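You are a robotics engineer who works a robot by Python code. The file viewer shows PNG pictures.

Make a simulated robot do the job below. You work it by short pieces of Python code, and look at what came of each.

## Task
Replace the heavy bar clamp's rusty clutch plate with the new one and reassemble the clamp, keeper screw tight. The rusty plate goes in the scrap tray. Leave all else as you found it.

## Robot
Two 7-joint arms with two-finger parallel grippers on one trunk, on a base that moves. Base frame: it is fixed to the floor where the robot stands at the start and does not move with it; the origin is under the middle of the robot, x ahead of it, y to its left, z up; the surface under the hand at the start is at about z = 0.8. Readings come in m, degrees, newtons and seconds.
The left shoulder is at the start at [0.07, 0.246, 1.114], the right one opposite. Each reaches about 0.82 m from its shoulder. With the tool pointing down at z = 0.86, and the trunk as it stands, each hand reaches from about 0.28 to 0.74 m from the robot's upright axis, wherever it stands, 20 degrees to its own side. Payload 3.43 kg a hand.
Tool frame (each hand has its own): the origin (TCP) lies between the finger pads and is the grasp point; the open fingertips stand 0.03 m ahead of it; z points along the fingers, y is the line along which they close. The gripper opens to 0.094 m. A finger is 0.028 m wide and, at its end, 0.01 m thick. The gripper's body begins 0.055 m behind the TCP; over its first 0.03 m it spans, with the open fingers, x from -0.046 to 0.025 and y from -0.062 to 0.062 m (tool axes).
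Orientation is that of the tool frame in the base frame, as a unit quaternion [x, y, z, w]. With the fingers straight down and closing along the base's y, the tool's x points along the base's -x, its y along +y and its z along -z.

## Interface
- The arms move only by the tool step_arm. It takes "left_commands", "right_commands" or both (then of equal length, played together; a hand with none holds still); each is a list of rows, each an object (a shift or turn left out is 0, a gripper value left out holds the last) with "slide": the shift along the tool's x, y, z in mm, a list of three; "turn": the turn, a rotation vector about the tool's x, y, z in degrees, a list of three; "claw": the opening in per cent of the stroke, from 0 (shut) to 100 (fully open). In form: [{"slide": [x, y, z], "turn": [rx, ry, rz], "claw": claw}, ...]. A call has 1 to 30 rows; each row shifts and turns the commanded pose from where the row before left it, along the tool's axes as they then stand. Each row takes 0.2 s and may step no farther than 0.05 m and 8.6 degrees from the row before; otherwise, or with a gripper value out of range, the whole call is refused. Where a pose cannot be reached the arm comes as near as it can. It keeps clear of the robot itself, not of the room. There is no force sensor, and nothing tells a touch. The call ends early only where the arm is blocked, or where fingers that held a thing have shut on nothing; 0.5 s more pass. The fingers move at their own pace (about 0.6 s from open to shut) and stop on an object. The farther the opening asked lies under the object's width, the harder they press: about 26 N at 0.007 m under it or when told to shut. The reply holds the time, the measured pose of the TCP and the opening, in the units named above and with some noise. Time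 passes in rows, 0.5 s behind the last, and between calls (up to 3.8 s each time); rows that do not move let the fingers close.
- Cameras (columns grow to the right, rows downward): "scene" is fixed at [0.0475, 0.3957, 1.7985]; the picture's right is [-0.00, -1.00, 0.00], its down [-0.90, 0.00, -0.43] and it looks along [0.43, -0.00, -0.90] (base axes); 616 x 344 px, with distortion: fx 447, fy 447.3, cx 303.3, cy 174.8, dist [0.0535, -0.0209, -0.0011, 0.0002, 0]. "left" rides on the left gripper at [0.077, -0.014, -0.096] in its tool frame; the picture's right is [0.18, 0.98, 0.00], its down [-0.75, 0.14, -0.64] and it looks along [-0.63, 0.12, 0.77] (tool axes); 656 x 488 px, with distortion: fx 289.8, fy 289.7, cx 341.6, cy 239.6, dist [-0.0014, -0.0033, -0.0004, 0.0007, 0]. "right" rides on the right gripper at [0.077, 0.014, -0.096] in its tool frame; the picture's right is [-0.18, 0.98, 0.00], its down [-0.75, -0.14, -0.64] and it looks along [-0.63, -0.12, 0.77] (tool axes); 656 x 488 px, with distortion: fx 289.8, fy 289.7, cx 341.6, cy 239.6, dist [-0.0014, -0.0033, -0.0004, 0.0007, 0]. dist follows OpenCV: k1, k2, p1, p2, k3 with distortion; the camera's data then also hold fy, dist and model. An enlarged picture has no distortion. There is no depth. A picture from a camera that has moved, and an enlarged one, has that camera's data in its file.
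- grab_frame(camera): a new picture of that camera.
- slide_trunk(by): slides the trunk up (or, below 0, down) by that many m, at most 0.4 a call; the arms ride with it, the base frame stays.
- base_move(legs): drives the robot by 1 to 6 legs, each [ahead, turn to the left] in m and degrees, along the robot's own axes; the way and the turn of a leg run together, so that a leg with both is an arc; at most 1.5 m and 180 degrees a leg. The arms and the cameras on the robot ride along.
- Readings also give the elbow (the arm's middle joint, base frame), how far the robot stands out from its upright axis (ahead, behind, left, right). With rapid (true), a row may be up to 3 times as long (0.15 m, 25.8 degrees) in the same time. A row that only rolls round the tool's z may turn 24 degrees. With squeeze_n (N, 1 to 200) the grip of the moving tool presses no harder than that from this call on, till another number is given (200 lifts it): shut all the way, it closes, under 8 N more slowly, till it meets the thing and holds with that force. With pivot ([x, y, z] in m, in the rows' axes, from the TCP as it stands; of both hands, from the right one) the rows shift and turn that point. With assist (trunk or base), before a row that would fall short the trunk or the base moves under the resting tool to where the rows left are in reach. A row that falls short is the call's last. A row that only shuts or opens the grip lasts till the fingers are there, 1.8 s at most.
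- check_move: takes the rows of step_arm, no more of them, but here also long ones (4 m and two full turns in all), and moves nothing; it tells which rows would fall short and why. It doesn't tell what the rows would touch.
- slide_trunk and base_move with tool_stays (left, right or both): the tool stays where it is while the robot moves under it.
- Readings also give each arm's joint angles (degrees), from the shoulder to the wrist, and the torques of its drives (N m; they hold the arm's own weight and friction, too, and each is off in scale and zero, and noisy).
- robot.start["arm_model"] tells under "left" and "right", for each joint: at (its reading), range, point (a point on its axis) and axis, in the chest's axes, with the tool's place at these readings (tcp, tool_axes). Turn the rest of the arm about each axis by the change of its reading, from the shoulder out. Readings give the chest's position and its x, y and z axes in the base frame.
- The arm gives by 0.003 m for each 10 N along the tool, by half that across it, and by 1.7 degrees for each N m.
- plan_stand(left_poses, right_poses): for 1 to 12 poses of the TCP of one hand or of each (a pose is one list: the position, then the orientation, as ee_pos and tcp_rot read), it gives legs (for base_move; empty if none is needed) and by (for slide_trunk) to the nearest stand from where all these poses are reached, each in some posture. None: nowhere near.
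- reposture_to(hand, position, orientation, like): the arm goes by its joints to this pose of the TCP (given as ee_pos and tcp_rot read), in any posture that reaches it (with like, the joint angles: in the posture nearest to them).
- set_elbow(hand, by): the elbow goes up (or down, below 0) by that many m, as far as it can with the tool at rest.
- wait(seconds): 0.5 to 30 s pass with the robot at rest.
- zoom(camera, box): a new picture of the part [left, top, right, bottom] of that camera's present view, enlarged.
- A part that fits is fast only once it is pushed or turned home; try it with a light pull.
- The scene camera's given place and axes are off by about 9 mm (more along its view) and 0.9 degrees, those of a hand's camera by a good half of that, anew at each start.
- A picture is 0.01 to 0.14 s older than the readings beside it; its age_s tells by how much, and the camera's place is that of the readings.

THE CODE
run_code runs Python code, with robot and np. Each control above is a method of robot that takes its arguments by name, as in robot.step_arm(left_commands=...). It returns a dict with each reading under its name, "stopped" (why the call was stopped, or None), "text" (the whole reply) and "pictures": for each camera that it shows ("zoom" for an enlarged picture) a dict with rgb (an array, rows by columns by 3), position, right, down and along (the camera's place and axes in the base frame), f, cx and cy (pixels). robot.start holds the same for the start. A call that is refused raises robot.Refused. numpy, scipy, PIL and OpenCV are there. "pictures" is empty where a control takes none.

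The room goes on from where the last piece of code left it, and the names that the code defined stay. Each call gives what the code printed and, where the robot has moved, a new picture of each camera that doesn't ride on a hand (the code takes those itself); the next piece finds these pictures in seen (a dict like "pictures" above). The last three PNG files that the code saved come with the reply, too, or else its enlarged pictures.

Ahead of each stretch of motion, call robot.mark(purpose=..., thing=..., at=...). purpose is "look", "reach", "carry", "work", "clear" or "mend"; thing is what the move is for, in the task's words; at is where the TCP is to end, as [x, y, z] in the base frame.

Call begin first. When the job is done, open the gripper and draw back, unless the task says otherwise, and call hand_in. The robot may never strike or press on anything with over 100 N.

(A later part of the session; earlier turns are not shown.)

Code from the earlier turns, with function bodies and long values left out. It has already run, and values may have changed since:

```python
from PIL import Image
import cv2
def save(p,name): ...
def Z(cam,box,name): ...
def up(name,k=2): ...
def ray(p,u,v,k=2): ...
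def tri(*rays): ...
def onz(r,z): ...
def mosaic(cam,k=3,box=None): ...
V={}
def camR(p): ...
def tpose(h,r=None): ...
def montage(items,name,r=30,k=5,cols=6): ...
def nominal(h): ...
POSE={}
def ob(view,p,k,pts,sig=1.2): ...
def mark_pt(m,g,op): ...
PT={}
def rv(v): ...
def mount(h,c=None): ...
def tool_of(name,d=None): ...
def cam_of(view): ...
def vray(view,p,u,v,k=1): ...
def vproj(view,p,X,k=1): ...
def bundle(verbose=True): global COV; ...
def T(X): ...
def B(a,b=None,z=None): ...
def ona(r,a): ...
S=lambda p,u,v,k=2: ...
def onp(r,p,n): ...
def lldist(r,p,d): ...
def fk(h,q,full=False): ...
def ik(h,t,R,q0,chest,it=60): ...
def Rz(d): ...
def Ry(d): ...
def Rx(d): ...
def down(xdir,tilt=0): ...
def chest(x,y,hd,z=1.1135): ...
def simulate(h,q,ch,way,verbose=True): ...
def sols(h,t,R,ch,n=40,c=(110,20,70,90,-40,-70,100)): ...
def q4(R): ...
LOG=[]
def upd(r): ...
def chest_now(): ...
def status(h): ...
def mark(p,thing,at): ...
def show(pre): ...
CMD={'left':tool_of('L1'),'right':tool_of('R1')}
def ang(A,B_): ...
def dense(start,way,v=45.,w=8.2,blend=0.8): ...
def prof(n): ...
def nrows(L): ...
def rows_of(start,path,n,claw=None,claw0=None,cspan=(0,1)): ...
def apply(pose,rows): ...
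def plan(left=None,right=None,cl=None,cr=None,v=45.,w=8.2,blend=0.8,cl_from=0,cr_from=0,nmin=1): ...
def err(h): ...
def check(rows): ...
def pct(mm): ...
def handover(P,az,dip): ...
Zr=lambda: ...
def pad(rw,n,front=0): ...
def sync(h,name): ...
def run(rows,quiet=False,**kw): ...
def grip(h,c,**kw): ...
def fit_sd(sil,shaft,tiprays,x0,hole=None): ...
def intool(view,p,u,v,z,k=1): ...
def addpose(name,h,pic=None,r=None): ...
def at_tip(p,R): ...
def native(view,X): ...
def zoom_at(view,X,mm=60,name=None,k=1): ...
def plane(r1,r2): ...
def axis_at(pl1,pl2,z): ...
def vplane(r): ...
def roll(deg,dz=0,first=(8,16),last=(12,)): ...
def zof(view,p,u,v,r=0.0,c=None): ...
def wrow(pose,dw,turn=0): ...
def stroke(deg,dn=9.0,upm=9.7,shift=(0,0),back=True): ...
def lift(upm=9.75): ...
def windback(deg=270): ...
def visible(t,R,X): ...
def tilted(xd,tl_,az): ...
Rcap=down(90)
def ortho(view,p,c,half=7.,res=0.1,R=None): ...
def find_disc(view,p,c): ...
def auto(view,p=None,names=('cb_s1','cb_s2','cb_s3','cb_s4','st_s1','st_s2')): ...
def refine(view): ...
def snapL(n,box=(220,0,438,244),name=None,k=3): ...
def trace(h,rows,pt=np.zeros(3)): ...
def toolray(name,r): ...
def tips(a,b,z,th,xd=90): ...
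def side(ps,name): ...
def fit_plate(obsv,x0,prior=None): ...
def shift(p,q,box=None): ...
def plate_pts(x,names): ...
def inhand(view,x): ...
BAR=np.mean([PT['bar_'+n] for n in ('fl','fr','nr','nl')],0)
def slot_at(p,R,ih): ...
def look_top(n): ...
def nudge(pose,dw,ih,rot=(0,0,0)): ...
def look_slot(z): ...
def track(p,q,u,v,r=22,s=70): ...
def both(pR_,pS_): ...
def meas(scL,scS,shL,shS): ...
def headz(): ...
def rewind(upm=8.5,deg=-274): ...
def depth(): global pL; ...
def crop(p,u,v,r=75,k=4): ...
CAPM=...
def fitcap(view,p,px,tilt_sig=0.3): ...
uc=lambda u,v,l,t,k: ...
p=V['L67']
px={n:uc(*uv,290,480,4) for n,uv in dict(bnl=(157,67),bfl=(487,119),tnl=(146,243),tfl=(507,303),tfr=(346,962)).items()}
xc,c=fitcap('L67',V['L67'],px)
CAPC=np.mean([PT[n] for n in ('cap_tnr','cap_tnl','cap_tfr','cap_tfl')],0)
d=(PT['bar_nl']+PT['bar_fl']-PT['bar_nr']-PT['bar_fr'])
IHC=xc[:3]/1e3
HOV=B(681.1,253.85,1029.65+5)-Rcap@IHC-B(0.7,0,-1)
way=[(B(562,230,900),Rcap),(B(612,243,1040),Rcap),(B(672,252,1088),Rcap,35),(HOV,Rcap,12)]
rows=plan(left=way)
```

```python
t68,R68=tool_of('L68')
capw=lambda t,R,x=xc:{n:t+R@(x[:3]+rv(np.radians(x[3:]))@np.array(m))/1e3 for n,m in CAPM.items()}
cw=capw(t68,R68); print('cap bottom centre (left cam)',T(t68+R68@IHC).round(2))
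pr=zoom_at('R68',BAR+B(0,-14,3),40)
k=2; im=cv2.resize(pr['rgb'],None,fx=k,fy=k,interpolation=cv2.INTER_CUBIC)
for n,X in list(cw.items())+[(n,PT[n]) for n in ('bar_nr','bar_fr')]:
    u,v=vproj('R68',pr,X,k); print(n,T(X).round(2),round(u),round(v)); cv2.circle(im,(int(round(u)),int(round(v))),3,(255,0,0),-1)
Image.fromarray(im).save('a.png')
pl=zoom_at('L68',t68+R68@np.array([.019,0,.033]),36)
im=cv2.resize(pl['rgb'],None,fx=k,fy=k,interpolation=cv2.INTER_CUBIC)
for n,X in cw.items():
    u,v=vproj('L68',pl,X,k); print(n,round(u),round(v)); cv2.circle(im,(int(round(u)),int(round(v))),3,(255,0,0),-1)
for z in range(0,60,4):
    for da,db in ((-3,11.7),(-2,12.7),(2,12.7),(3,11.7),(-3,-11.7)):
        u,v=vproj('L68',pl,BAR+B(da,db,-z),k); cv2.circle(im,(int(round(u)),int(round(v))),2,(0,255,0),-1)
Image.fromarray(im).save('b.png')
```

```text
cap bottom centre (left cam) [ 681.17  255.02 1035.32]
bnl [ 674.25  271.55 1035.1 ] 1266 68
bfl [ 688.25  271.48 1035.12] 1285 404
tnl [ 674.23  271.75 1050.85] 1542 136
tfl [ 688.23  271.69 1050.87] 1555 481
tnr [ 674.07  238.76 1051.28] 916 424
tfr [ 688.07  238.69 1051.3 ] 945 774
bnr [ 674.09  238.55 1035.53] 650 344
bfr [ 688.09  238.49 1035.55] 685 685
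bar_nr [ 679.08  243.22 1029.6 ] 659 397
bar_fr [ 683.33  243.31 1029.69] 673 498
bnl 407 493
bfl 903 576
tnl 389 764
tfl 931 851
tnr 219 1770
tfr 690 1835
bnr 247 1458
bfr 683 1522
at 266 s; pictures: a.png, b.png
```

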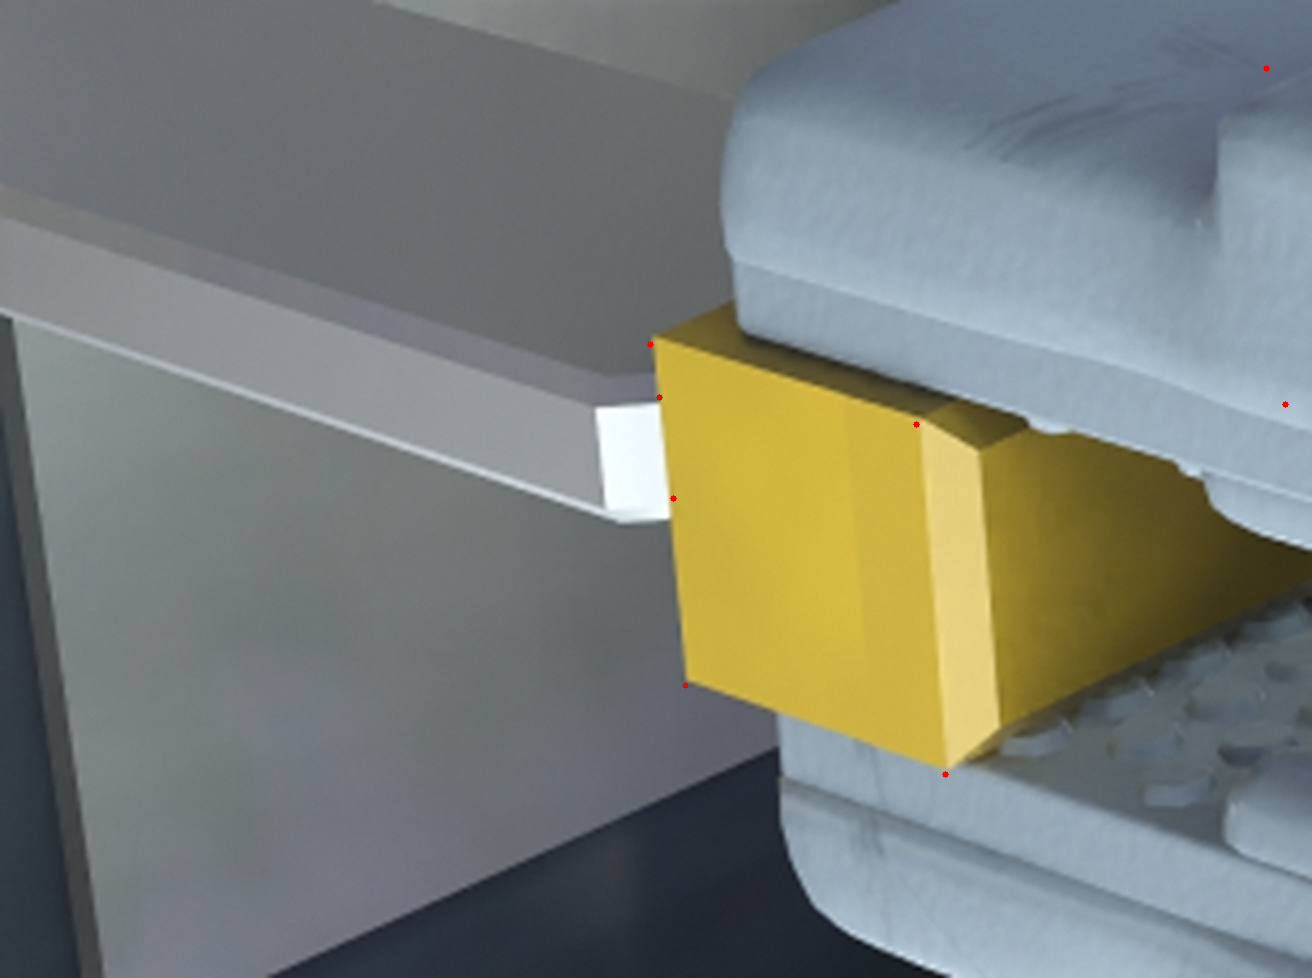

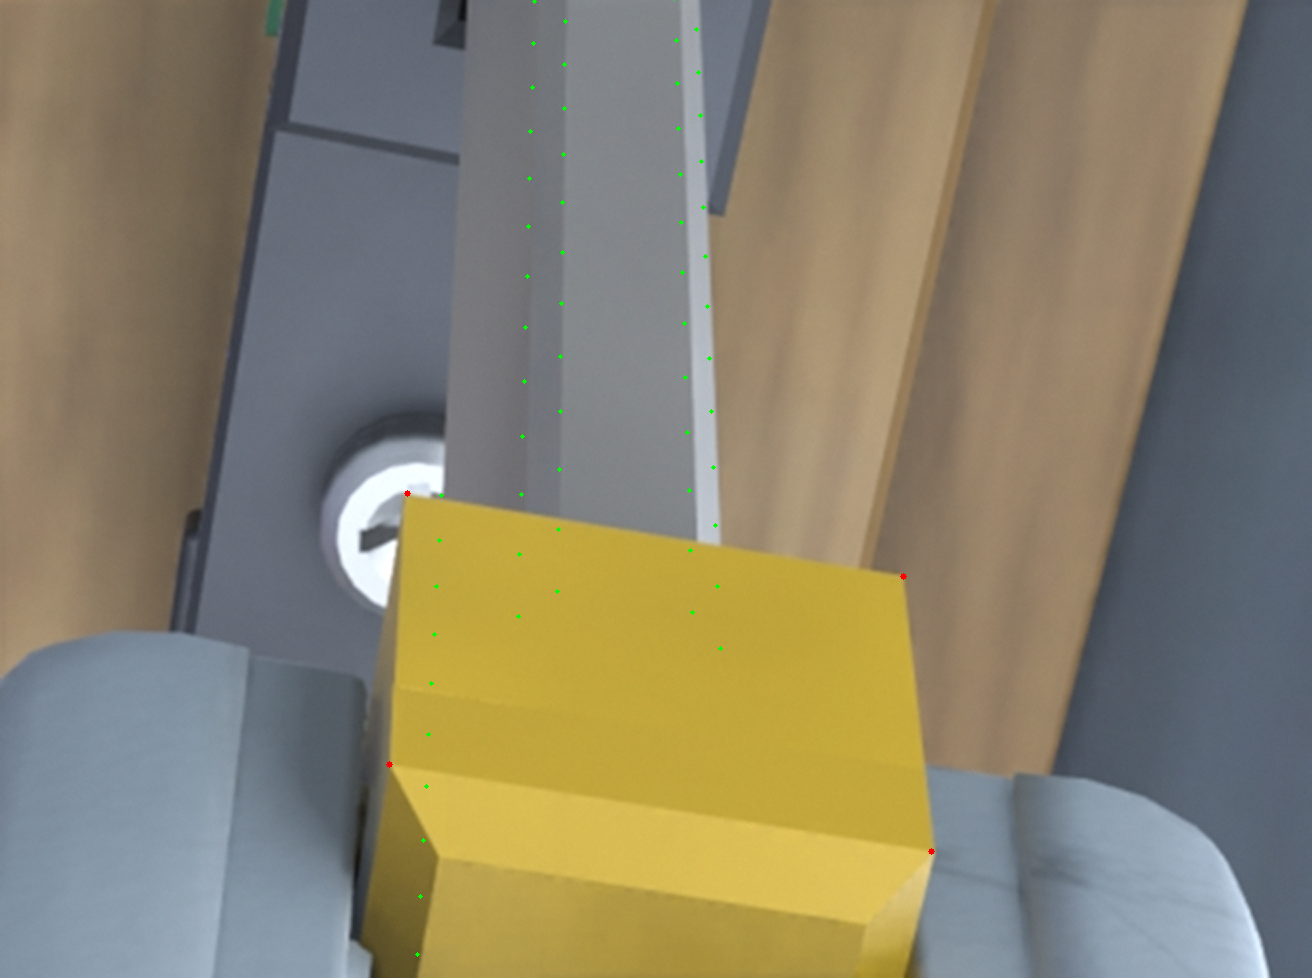

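```python
p1=nudge(CMD['left'],(0.15,-1.1,-4.2),IHC,(0.5,0,0))
p2=nudge(p1,(0,0,-10.3),IHC)
rows=plan(left=[(p1[0],p1[1],3.0),(p2[0],p2[1],3.5)],blend=0.2); trace('left',rows,IHC)
mark('carry','end cap',B(681.1,252.8,1052.0))
run(rows)
def capstate(n):
    snapL(n)
    t,R=tool_of(n)
    d=[np.array(track(V['L68'],V[n],u,v,r=14,s=25))-(u,v) for u,v in ((335,548),(402,562))]
    print('  cap in-hand px shift',np.round(d,2).tolist(),' cap bottom',T(t+R@IHC).round(2),'cmd z',T(CMD['left'][0]+CMD['left'][1]@IHC)[2].round(2))
    q=zoom_at('R68',BAR+B(0,-14,-3),44); im=cv2.resize(q['rgb'],None,fx=2,fy=2,interpolation=cv2.INTER_CUBIC)
    for m in ('cap_bnr','cap_tnr','cap_tfr'):
        u,v=vproj('R68',q,PT[m],2); cv2.circle(im,(int(round(u)),int(round(v))),3,(255,0,0),-1)
    Image.fromarray(im).save('a.png'); V['R'+n[1:]+'z']=q
capstate('L69')
```

```text
[[680, 254, 1035], [680, 253, 1033], [681, 253, 1030], [681, 253, 1027], [681, 253, 1025], [681, 253, 1022], [681, 253, 1021]]
left T [ 680.5  252.5 1053.7] x [0.002 1.    0.004] z [ 0.007  0.004 -1.   ] open 13.1 q [109.4, 3.8, 81.2, 56.0, -31.4, -116.3, -24.5] tq [18.49, 1.81, 6.29, -2.28, 0.01, -0.07, -0.04]
   err mm [-0.05  1.08 -0.62] deg [-0.3  -0.43 -0.15] t 268.0 chest z 1.1133
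L69 ['cb_s1', 'cb_s2', 'cb_s3'] 2.7 TCP [ 679.71  252.3  1053.82] err [-0.84  0.88 -0.5 ] [-0.25 -0.3  -0.05]
  cap in-hand px shift [[-0.03, 0.07], [0.06, 0.12]]  cap bottom [ 679.88  253.49 1020.64] cmd z 1021.15
at 268 s; pictures: scene, a.png
```

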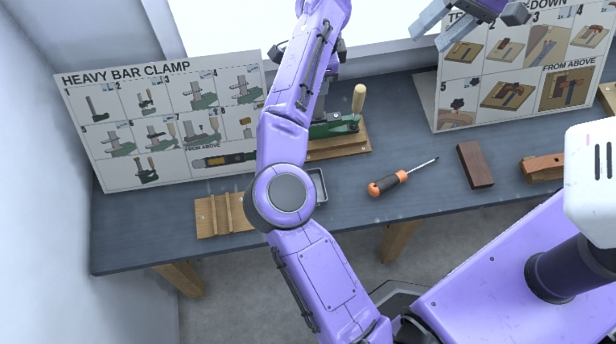

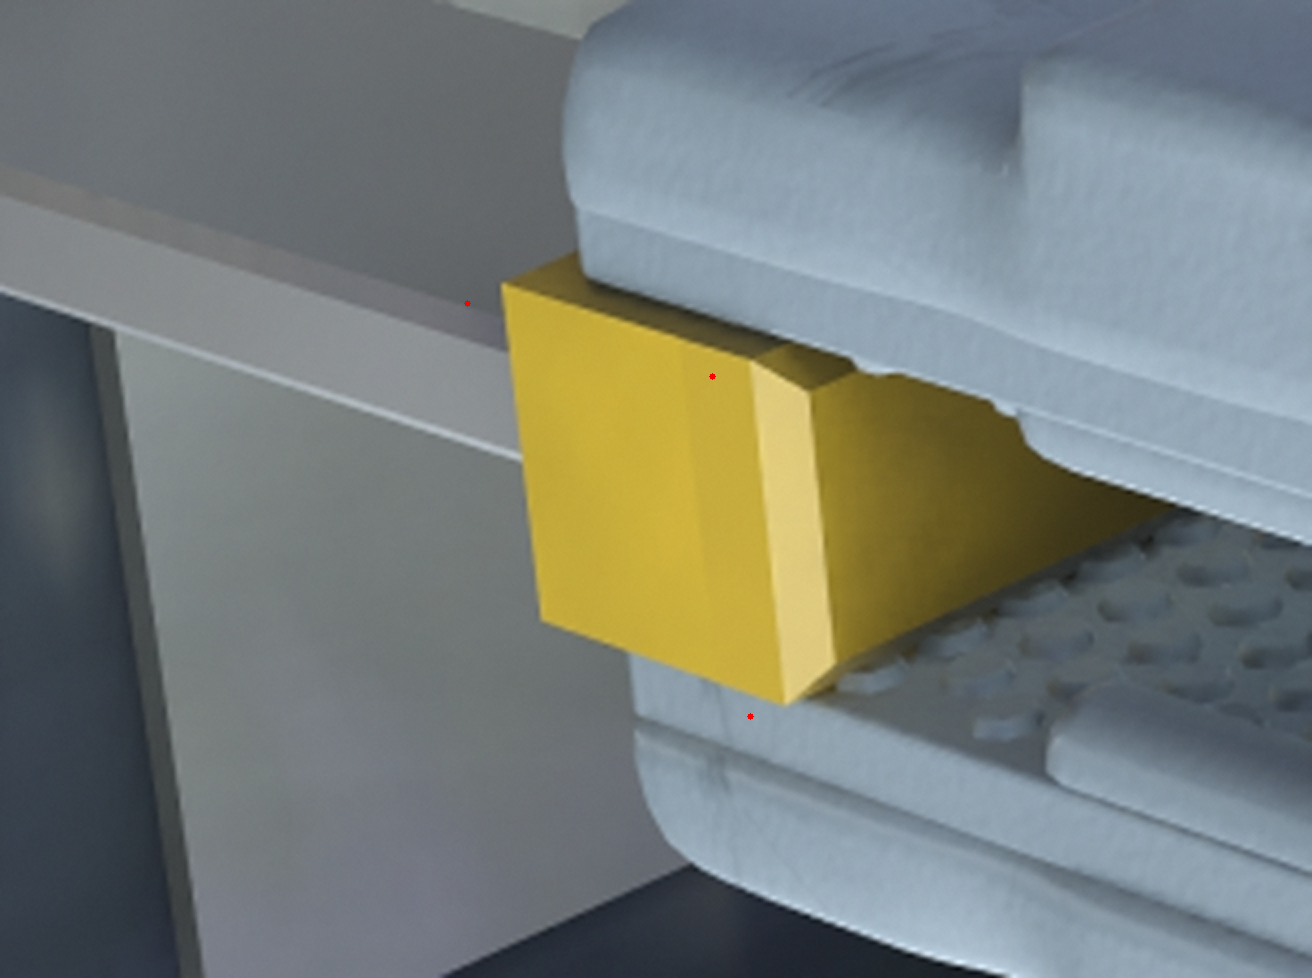

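```python
mark('work','end cap',B(681.1,252.8,1052.0))
P=CMD['left']
rows={'left':[wrow(P,[0.9,0.2,-1.8]),wrow(P,[0,0,-2.5]),wrow(P,[0,0,-2.2]),wrow(P,[0,0,-1.5])]}
run(rows)
capstate('L70')
```

```text
left T [ 680.3  252.1 1052.5] x [0.004 1.    0.006] z [ 0.008  0.006 -1.   ] open 13.1 q [109.1, 3.7, 81.0, 55.8, -31.9, -115.7, -25.1] tq [13.14, 2.21, 3.45, -0.97, -0.22, -0.01, 0.06]
   err mm [-1.13  0.51  6.18] deg [-0.14 -0.44 -0.22] t 269.4 chest z 1.1137
L70 ['cb_s1', 'cb_s2', 'cb_s3'] 0.3 TCP [ 680.53  251.96 1051.95] err [-0.92  0.35  5.63] [-0.08 -0.48 -0.16]
  cap in-hand px shift [[-0.06, 0.16], [0.04, 0.07]]  cap bottom [ 680.81  253.25 1018.78] cmd z 1013.15
at 269 s; pictures: scene, a.png
```

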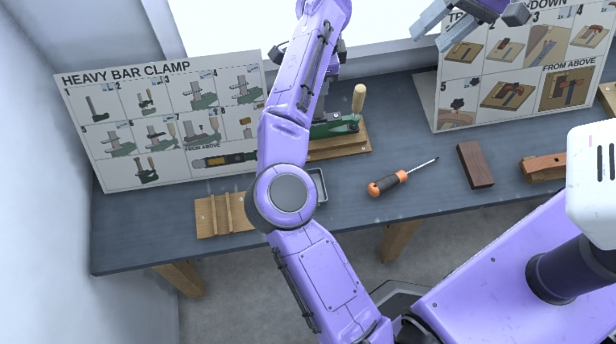

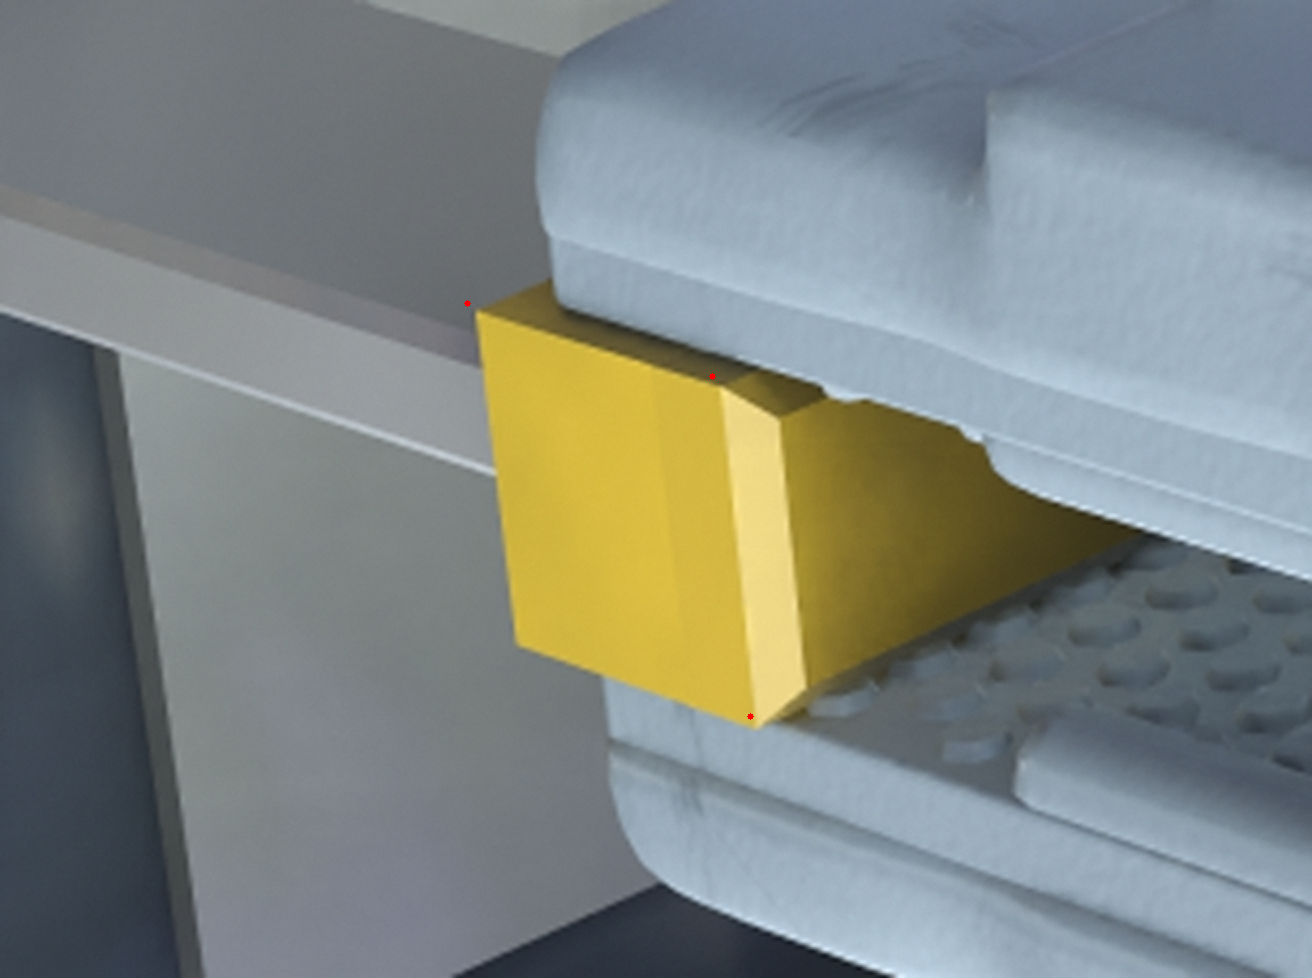

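```python
P=CMD['left']
rows={'left':[wrow(P,[0,0,3.5]),wrow(P,[0,0,2.6]),wrow(P,[0,0,0.9]),wrow(P,[0,0,0.5])]}
run(rows)
capstate('L71')
print('cap in right cam',np.round(np.array(track(V['R70z'],V['R71z'],241,158,r=10,s=30))-(241,158),2),np.round(np.array(track(V['R70z'],V['R71z'],259,321,r=14,s=30))-(259,321),2),'bg',np.round(np.array(track(V['R70z'],V['R71z'],55,172,r=14,s=30))-(55,172),2))
for i in (26,27,28): print(LOG[i]['t'],T(LOG[i]['cmd']['left'][0]).round(1) if 'cmd' in LOG[i] else None,T(np.array(LOG[i]['left_ee_pos'])).round(1),LOG[i]['left_joint torques'])
```

```text
left T [ 682.1  251.8 1051.3] x [0.004 1.    0.008] z [ 0.004  0.008 -1.   ] open 13.1 q [109.3, 3.3, 80.8, 55.2, -31.3, -116.1, -25.1] tq [21.63, 2.85, 6.87, -3.39, -0.17, -0.07, 0.07]
   err mm [ 0.64  0.15 -2.52] deg [-0.03 -0.21 -0.22] t 270.4 chest z 1.1131
L71 ['cb_s1', 'cb_s2', 'cb_s3'] 1.2 TCP [ 681.82  251.86 1051.86] err [ 0.37  0.24 -1.96] [-0.07 -0.14 -0.13]
  cap in-hand px shift [[-0.12, 0.18], [0.0, 0.05]]  cap bottom [ 681.91  253.15 1018.69] cmd z 1020.65
cap in right cam [-1.08  0.58] [-1.99  0.37] bg [-0.15 -0.73]
82.9 [ 681.1  253.7 1079. ] [ 680.4  255.6 1076.4] [18.46, 2.41, 6.26, -2.73, -0.15, 0.13, -0.03]
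84.1 [ 681.   253.7 1051. ] [ 681.4  252.6 1052.2] [19.5, 3.35, 6.45, -2.74, -0.14, -0.14, -0.05]
85.5 [ 681.   253.7 1059. ] [ 680.1  253.3 1060.6] [19.48, 2.66, 6.25, -2.74, -0.13, 0.06, 0.0]
at 270 s; pictures: scene, a.png
```

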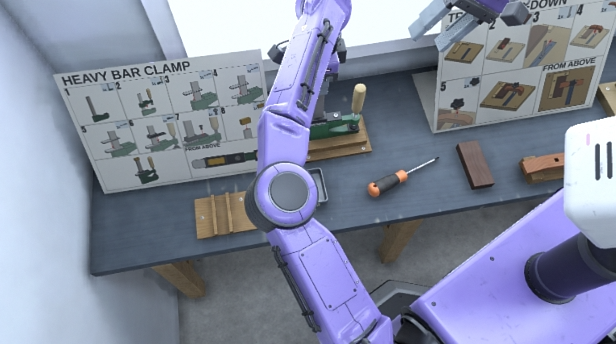

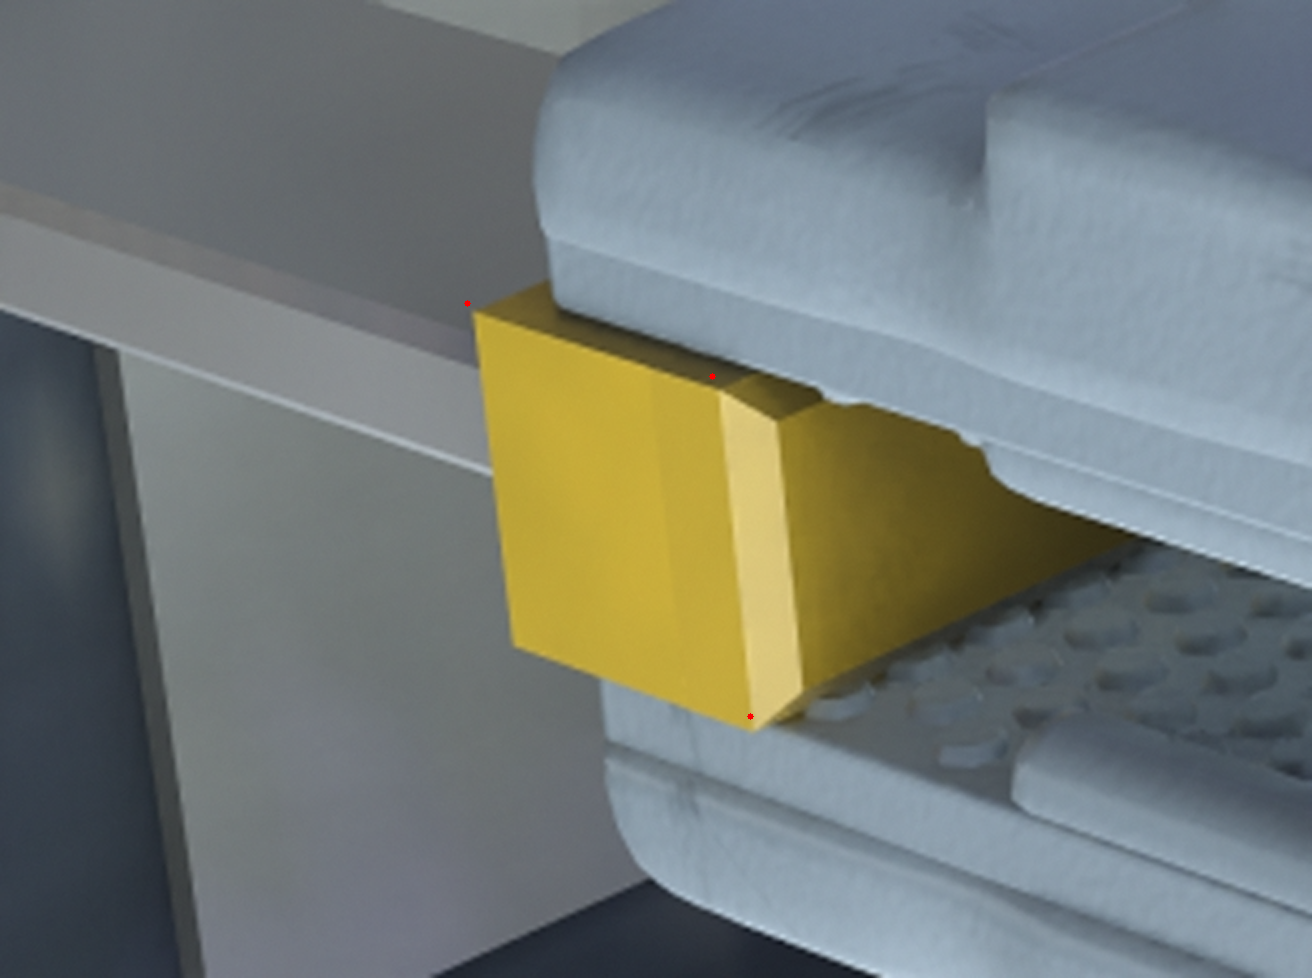

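```python
END=B(520,410,1105)
mark('clear','end cap',END)
P=CMD['left']
pre=[dict(wrow(P,[0,0,-1.2]),claw=pct(50)),dict(Zr(),claw=pct(50))]
keep=CMD['left']; CMD['left']=apply(keep,pre)
rows=plan(left=[(CMD['left'][0]+B(0,0,42),CMD['left'][1],25),(END,Rcap)])
trace('left',rows,np.array([0,0,.03]))
CMD['left']=keep
for r_ in rows['left'][3:]: r_['claw']=pct(70)
rows={'left':pre+rows['left']}; check(rows)
run(rows)
q=zoom_at('R68',BAR+B(0,-14,-3),44); q2=zoom_at('R68',B(681,255,910),150)
side([q,q2],'a.png')
s1=zoom_at('S',B(681,260,912),190); s2=zoom_at('S',B(681,240,930),420)
side([s1,s2],'b.png')
```

```text
[[681, 252, 1032], [681, 252, 1050], [671, 262, 1065], [642, 290, 1067], [613, 319, 1069], [584, 347, 1071], [555, 376, 1073], [532, 399, 1074], [520, 410, 1075]]
11 rows: every row is in reach
left T [ 520.4  410.9 1104.4] x [ 0.004  1.    -0.002] z [ 0.001 -0.002 -1.   ] open 70.0 q [120.9, 46.0, 79.8, 95.2, -24.0, -124.8, -21.8] tq [15.48, -1.01, 7.71, -2.81, 0.0, -0.03, -0.03]
   err mm [ 0.37  0.9  -0.6 ] deg [-0.09 -0.07 -0.22] t 273.1 chest z 1.1144
at 273 s; pictures: scene, a.png, b.png
```

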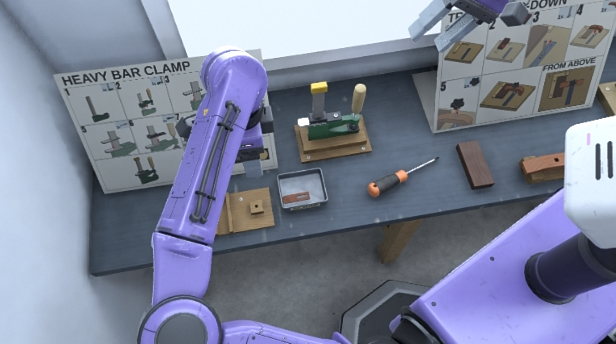

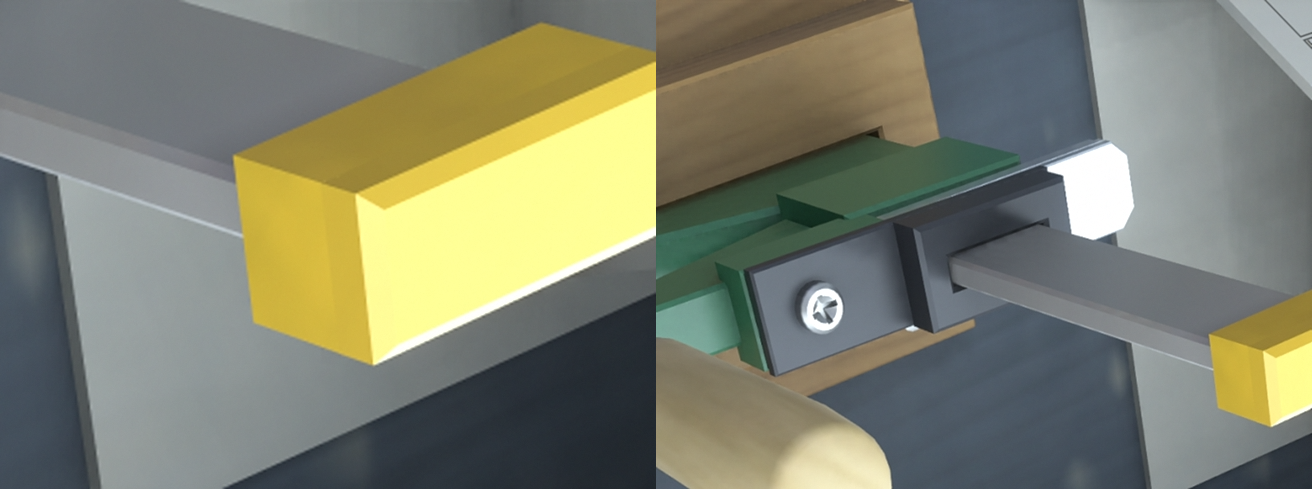

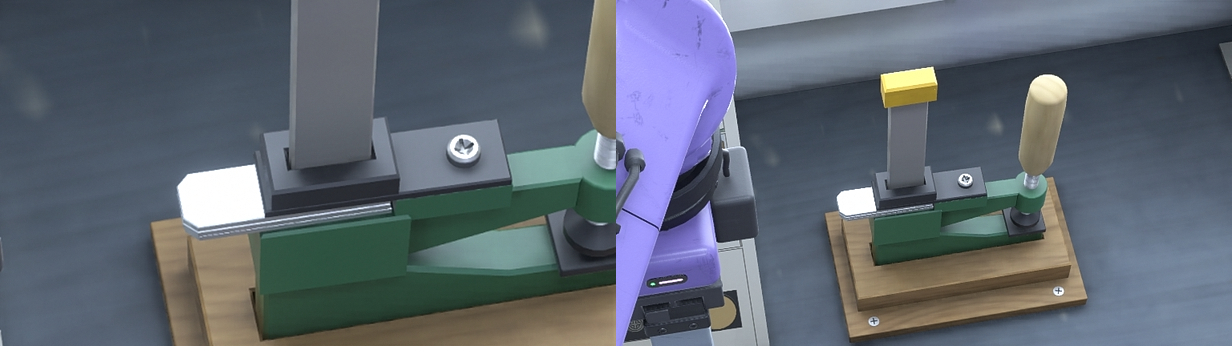

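```python
s1=zoom_at('S',B(551,315,805),260,'a.png',k=2)
now=robot.grab_frame(camera='scene')['pictures']['scene']; st=robot.start['pictures']['scene']
Image.fromarray(np.vstack([cv2.resize(x_['rgb'],None,fx=2,fy=2,interpolation=cv2.INTER_CUBIC) for x_ in (st,now)])).save('b.png')
print([T(onz(vray('L66',V['L66'],u,v),0.804)).round(1) for u,v in ((232,55),(375,81))])
print([T(onz(vray('L63',V['L63'],u,v),0.804)).round(1) for u,v in ((762-600+450+330,783),)])
print(V['S0']['rgb'].shape,V['S1']['rgb'].shape)
```

```text
[array([527. , 300.1, 804. ]), array([547.4, 300.6, 804. ])]
[array([561.5, 274. , 804. ])]
(1032, 1848, 3) (850, 1325, 3)
at 273 s; pictures: a.png, b.png
```

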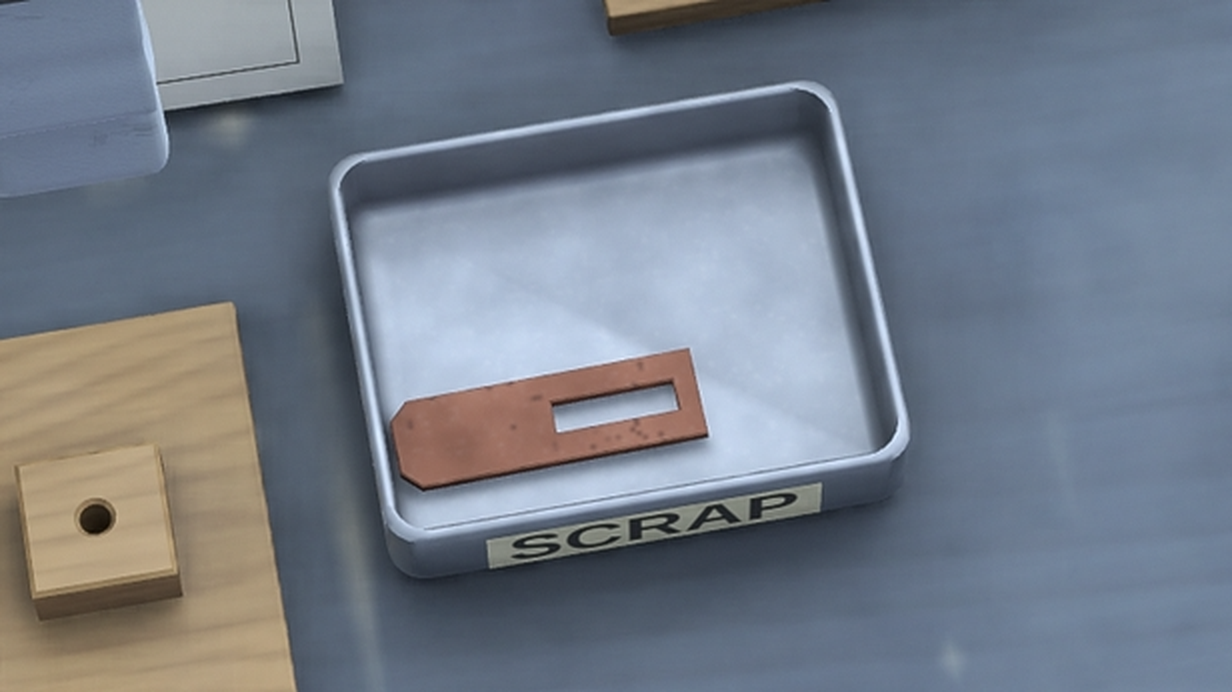

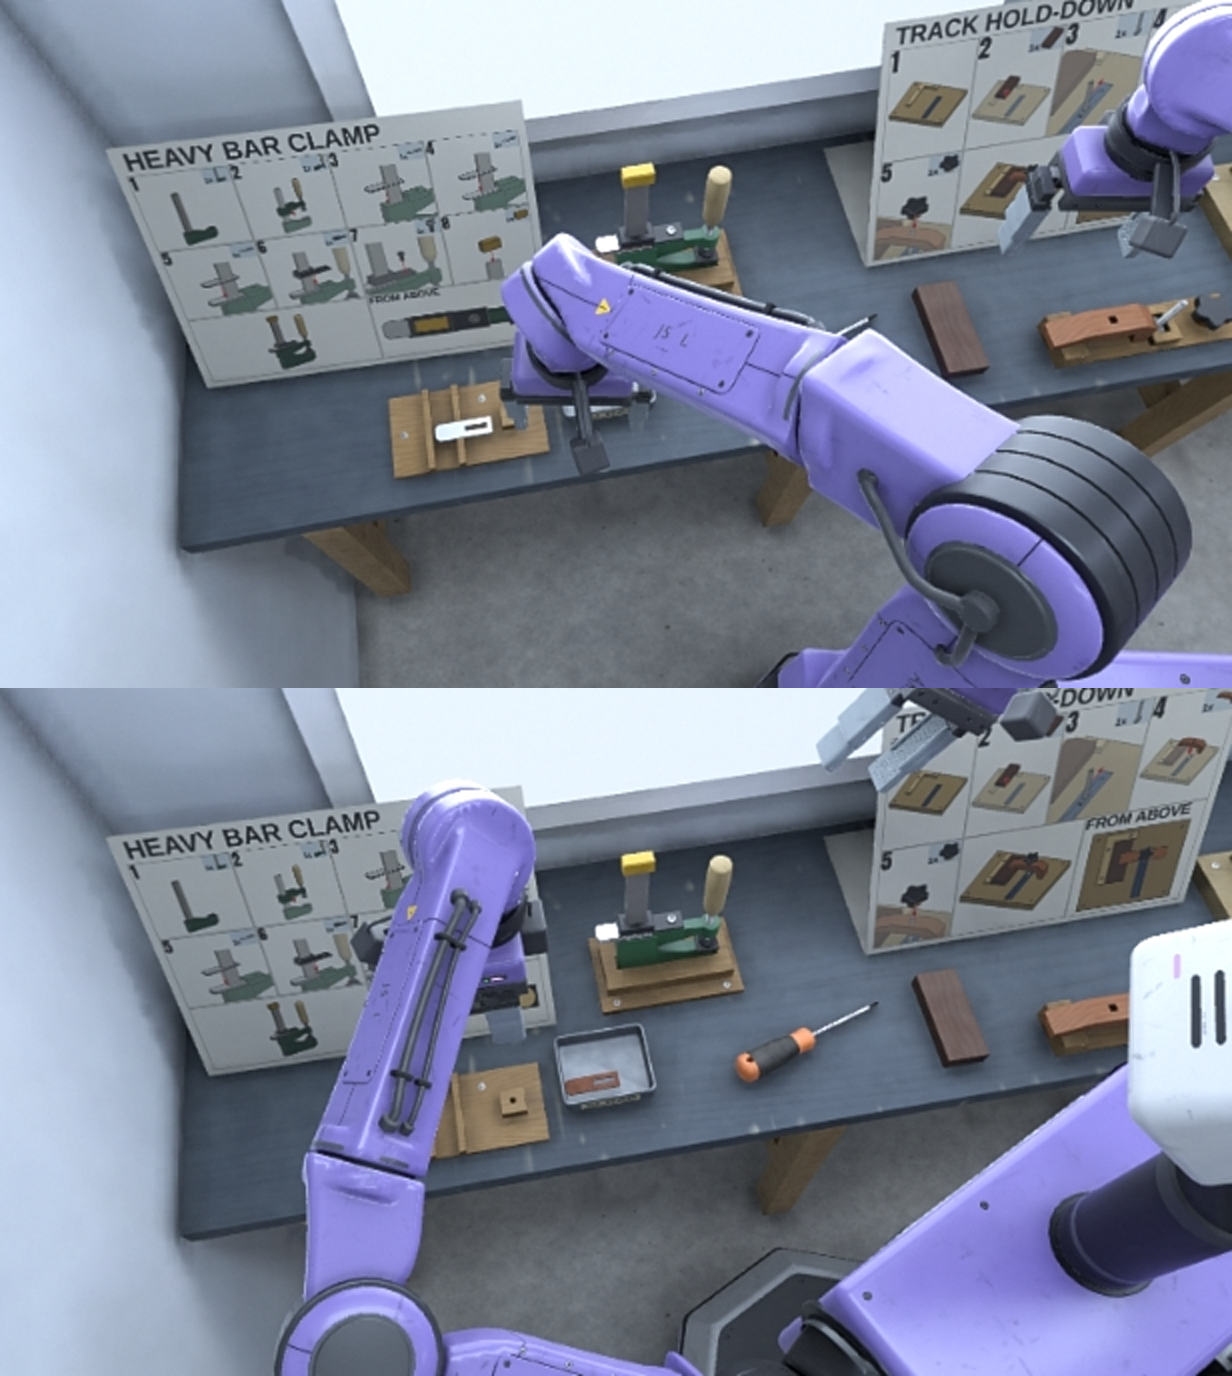

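```python
upd(robot.wait(seconds=1.5))
s2=zoom_at('S',B(551,315,805),260)
for uv in ((344,174),(353,218),(210,243),(205,202)):
    print(np.round(np.array(track(s1,s2,*uv,r=12,s=20))-uv,2),T(onz(S(s2,*uv,1),0.804)).round(1))
V['L72']=robot.grab_frame(camera='left')['pictures']['left']; addpose('L72','left',V['L72'])
qr=zoom_at('R68',B(545,325,805),170); 
print('L native',native('L72',B(537,334,804)))
# tray then and now
S1=V['S1']; print({k:S1[k] for k in ('f','cx','cy')})
def warp_to(src,dst):
    k=dst['f']/src['f']; M=np.array([[k,0,dst['cx']-k*src['cx']],[0,k,dst['cy']-k*src['cy']]]); return cv2.warpAffine(src['rgb'],M,dst['rgb'].shape[1::-1],flags=cv2.INTER_CUBIC)
side([warp_to(S1,s2),s2],'a.png')
Image.fromarray(cv2.resize(qr['rgb'],None,fx=2,fy=2,interpolation=cv2.INTER_CUBIC)).save('b.png')
s3=zoom_at('S',B(545,70,810),330); side([warp_to(S1,s3),s3],'c.png')
```

```text
[-0.01  0.02] [548.  300.3 804. ]
[-0.01  0.  ] [527.5 300.3 804. ]
[0.07 0.02] [527.2 361.3 804. ]
[0.01 0.  ] [546.  360.4 804. ]
L native (array([341.2139, 146.4307]), np.float64(0.4116431198000808))
{'f': 2235, 'cx': 591.5, 'cy': 499.00000000000006}
at 275 s; pictures: scene, a.png, b.png, c.png
```

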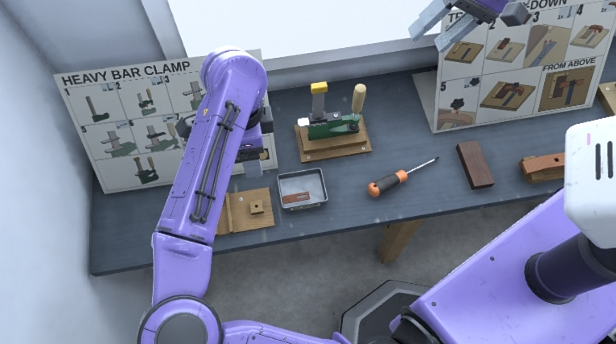

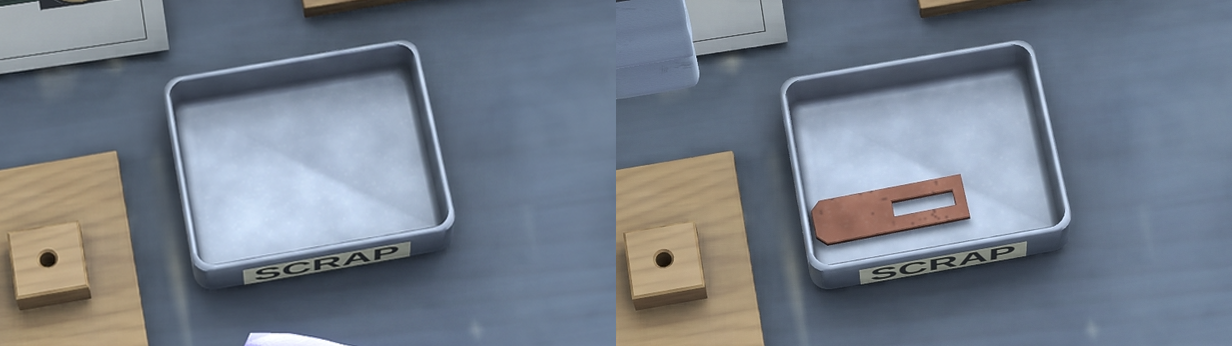

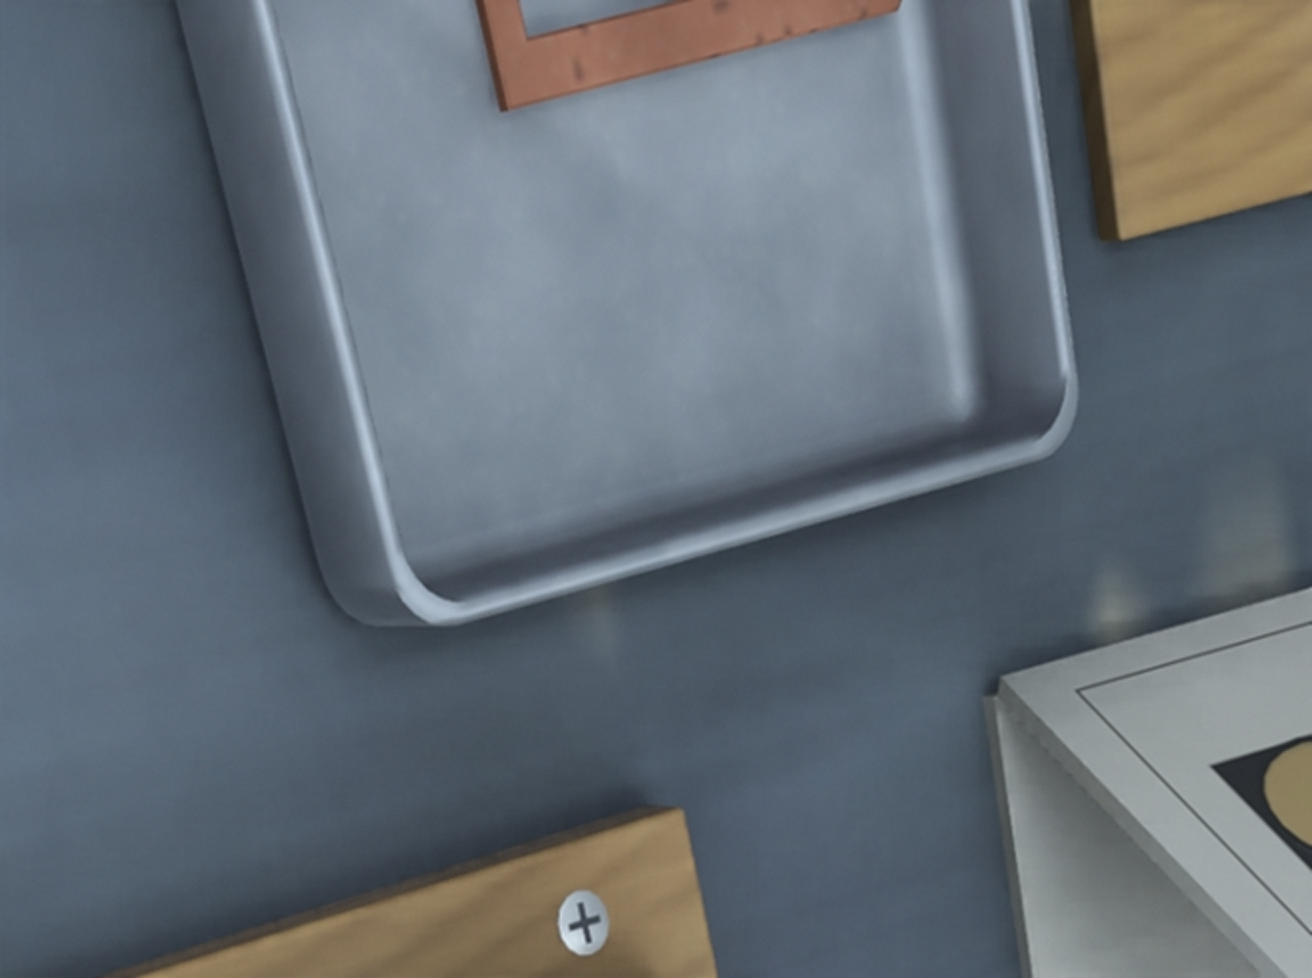

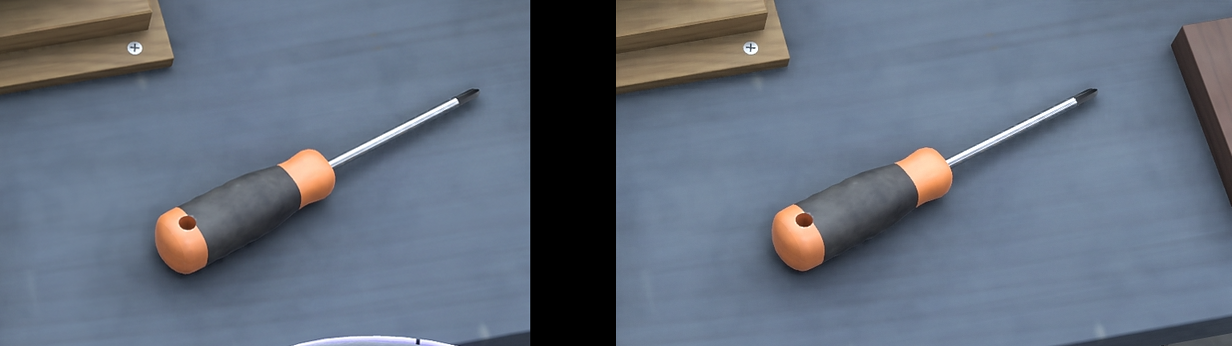

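```python
out=[]
for n in ('hb_br','hb_bl','hb_x'):
    s=zoom_at('S',PT[n],130); a0={'rgb':warp_to(V['S0'],s)}; a1={'rgb':warp_to(V['S1'],s)}
    u,v=vproj('S',s,PT[n]); ref=a1 if n=='hb_br' else a0
    uv=track(ref,s,float(u),float(v),r=30,s=60); print(n,T(PT[n]).round(1),(T(onz(S(s,*uv,1),PT[n][2]))-T(PT[n])).round(1))
    out.append(np.hstack([ref['rgb'],s['rgb']]))
Image.fromarray(np.vstack(out)).save('a.png')
tiles=[]
for k_,p in V.items():
    if k_ not in POSE or k_=='L72': continue
    o,R=cam_of(k_); d=(PT['hb_br']-o)@R[:,2]
    if d<0.03: continue
    u,v=vproj(k_,p,PT['hb_br']); H,W=p['rgb'].shape[:2]
    if 5<u<W-5 and 5<v<H-5:
        w=int(0.05/d*p['f']); c=cv2.resize(cv2.getRectSubPix(p['rgb'],(w,w),(float(u),float(v))),(200,200)); cv2.circle(c,(100,100),2,(255,0,0),-1); cv2.putText(c,k_,(4,18),0,0.6,(255,255,0),1); tiles.append(c)
while len(tiles)%6: tiles.append(np.zeros((200,200,3),np.uint8))
Image.fromarray(np.vstack([np.hstack(tiles[i:i+6]) for i in range(0,len(tiles),6)])).save('b.png')
```

```text
hb_br [619.8 364.7 805. ] [ 3.6 -1.7  0. ]
hb_bl [630.2 785.3 805.1] [-0.3 -1.8  0. ]
hb_x [718.  671.9 963.7] [ 0.7 -1.1  0. ]
at 275 s; pictures: a.png, b.png
```

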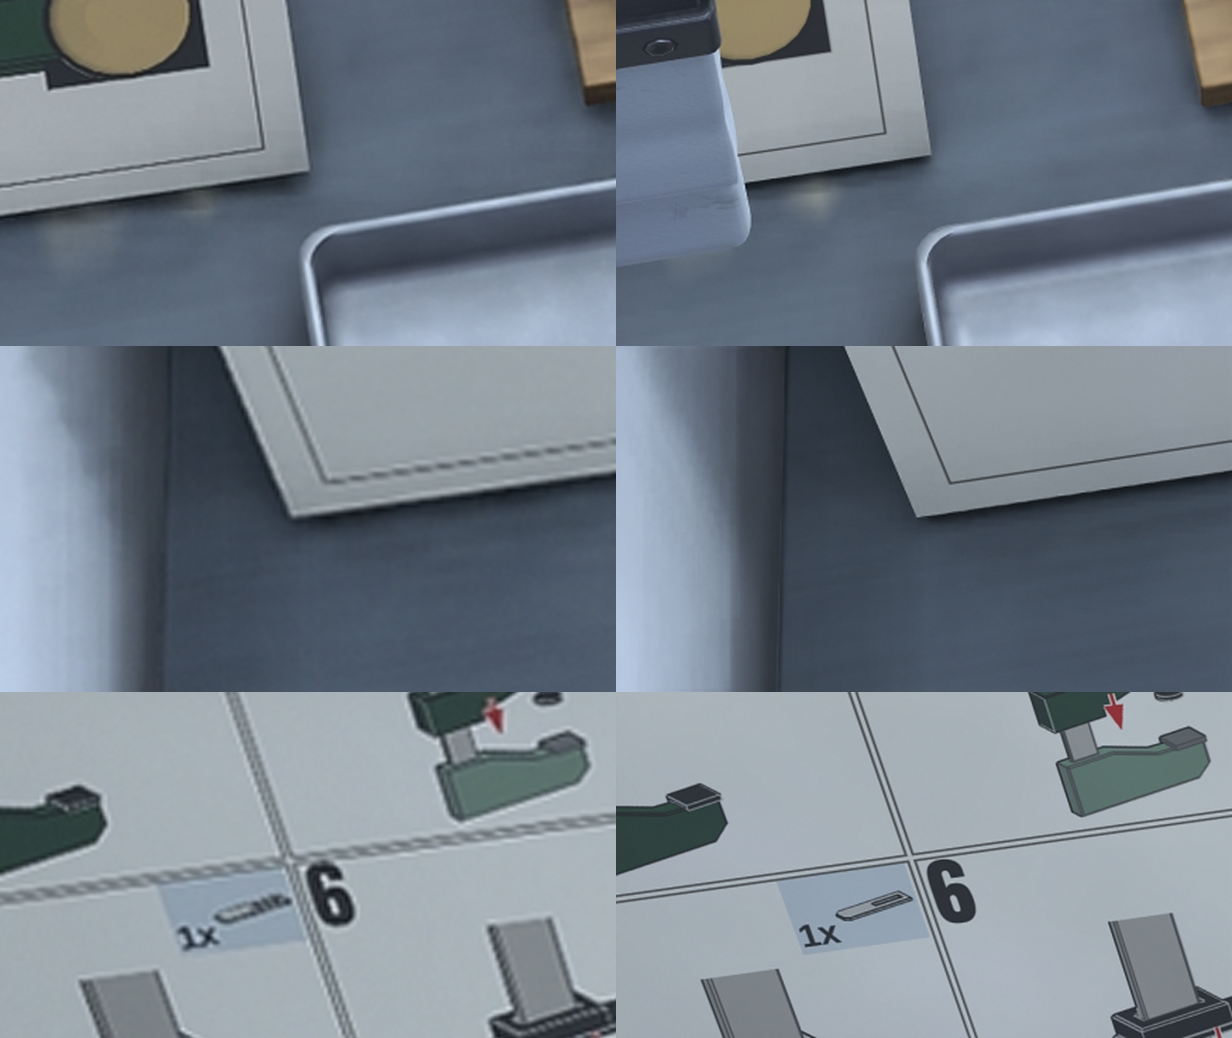

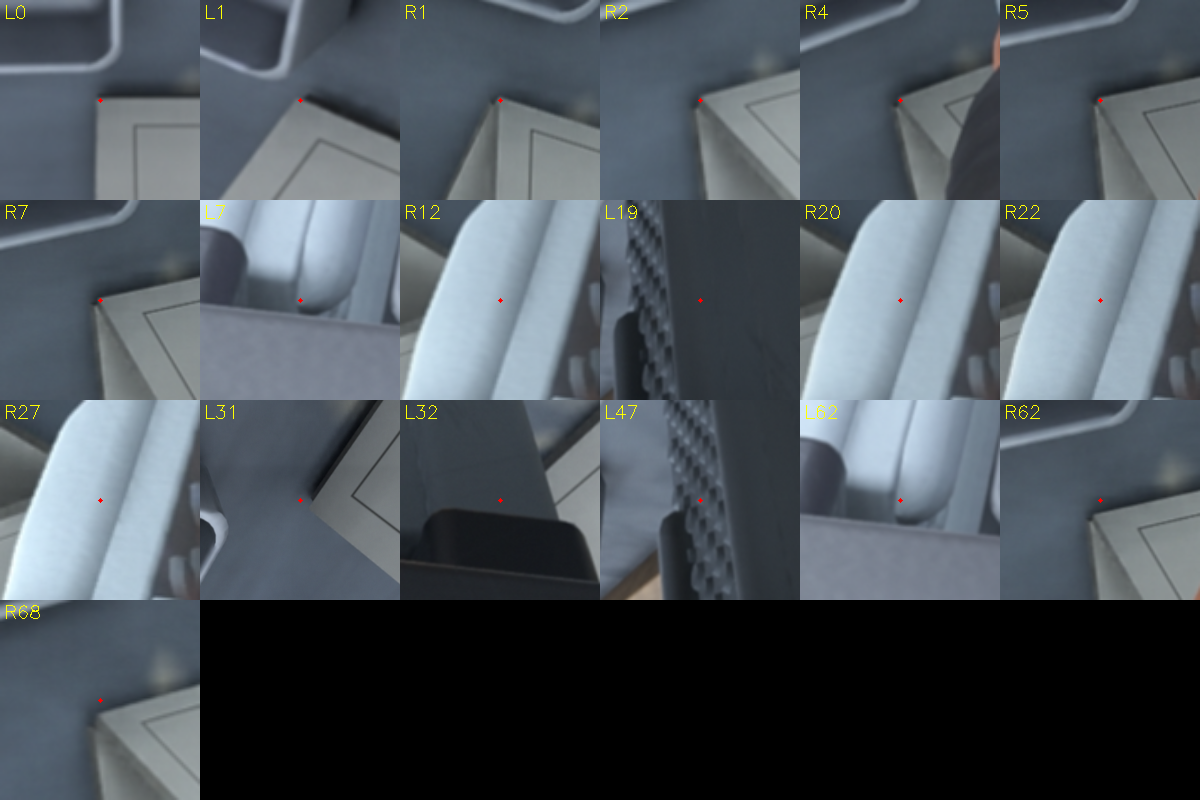

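Request:
hand_in()

```text
Handed in.
```

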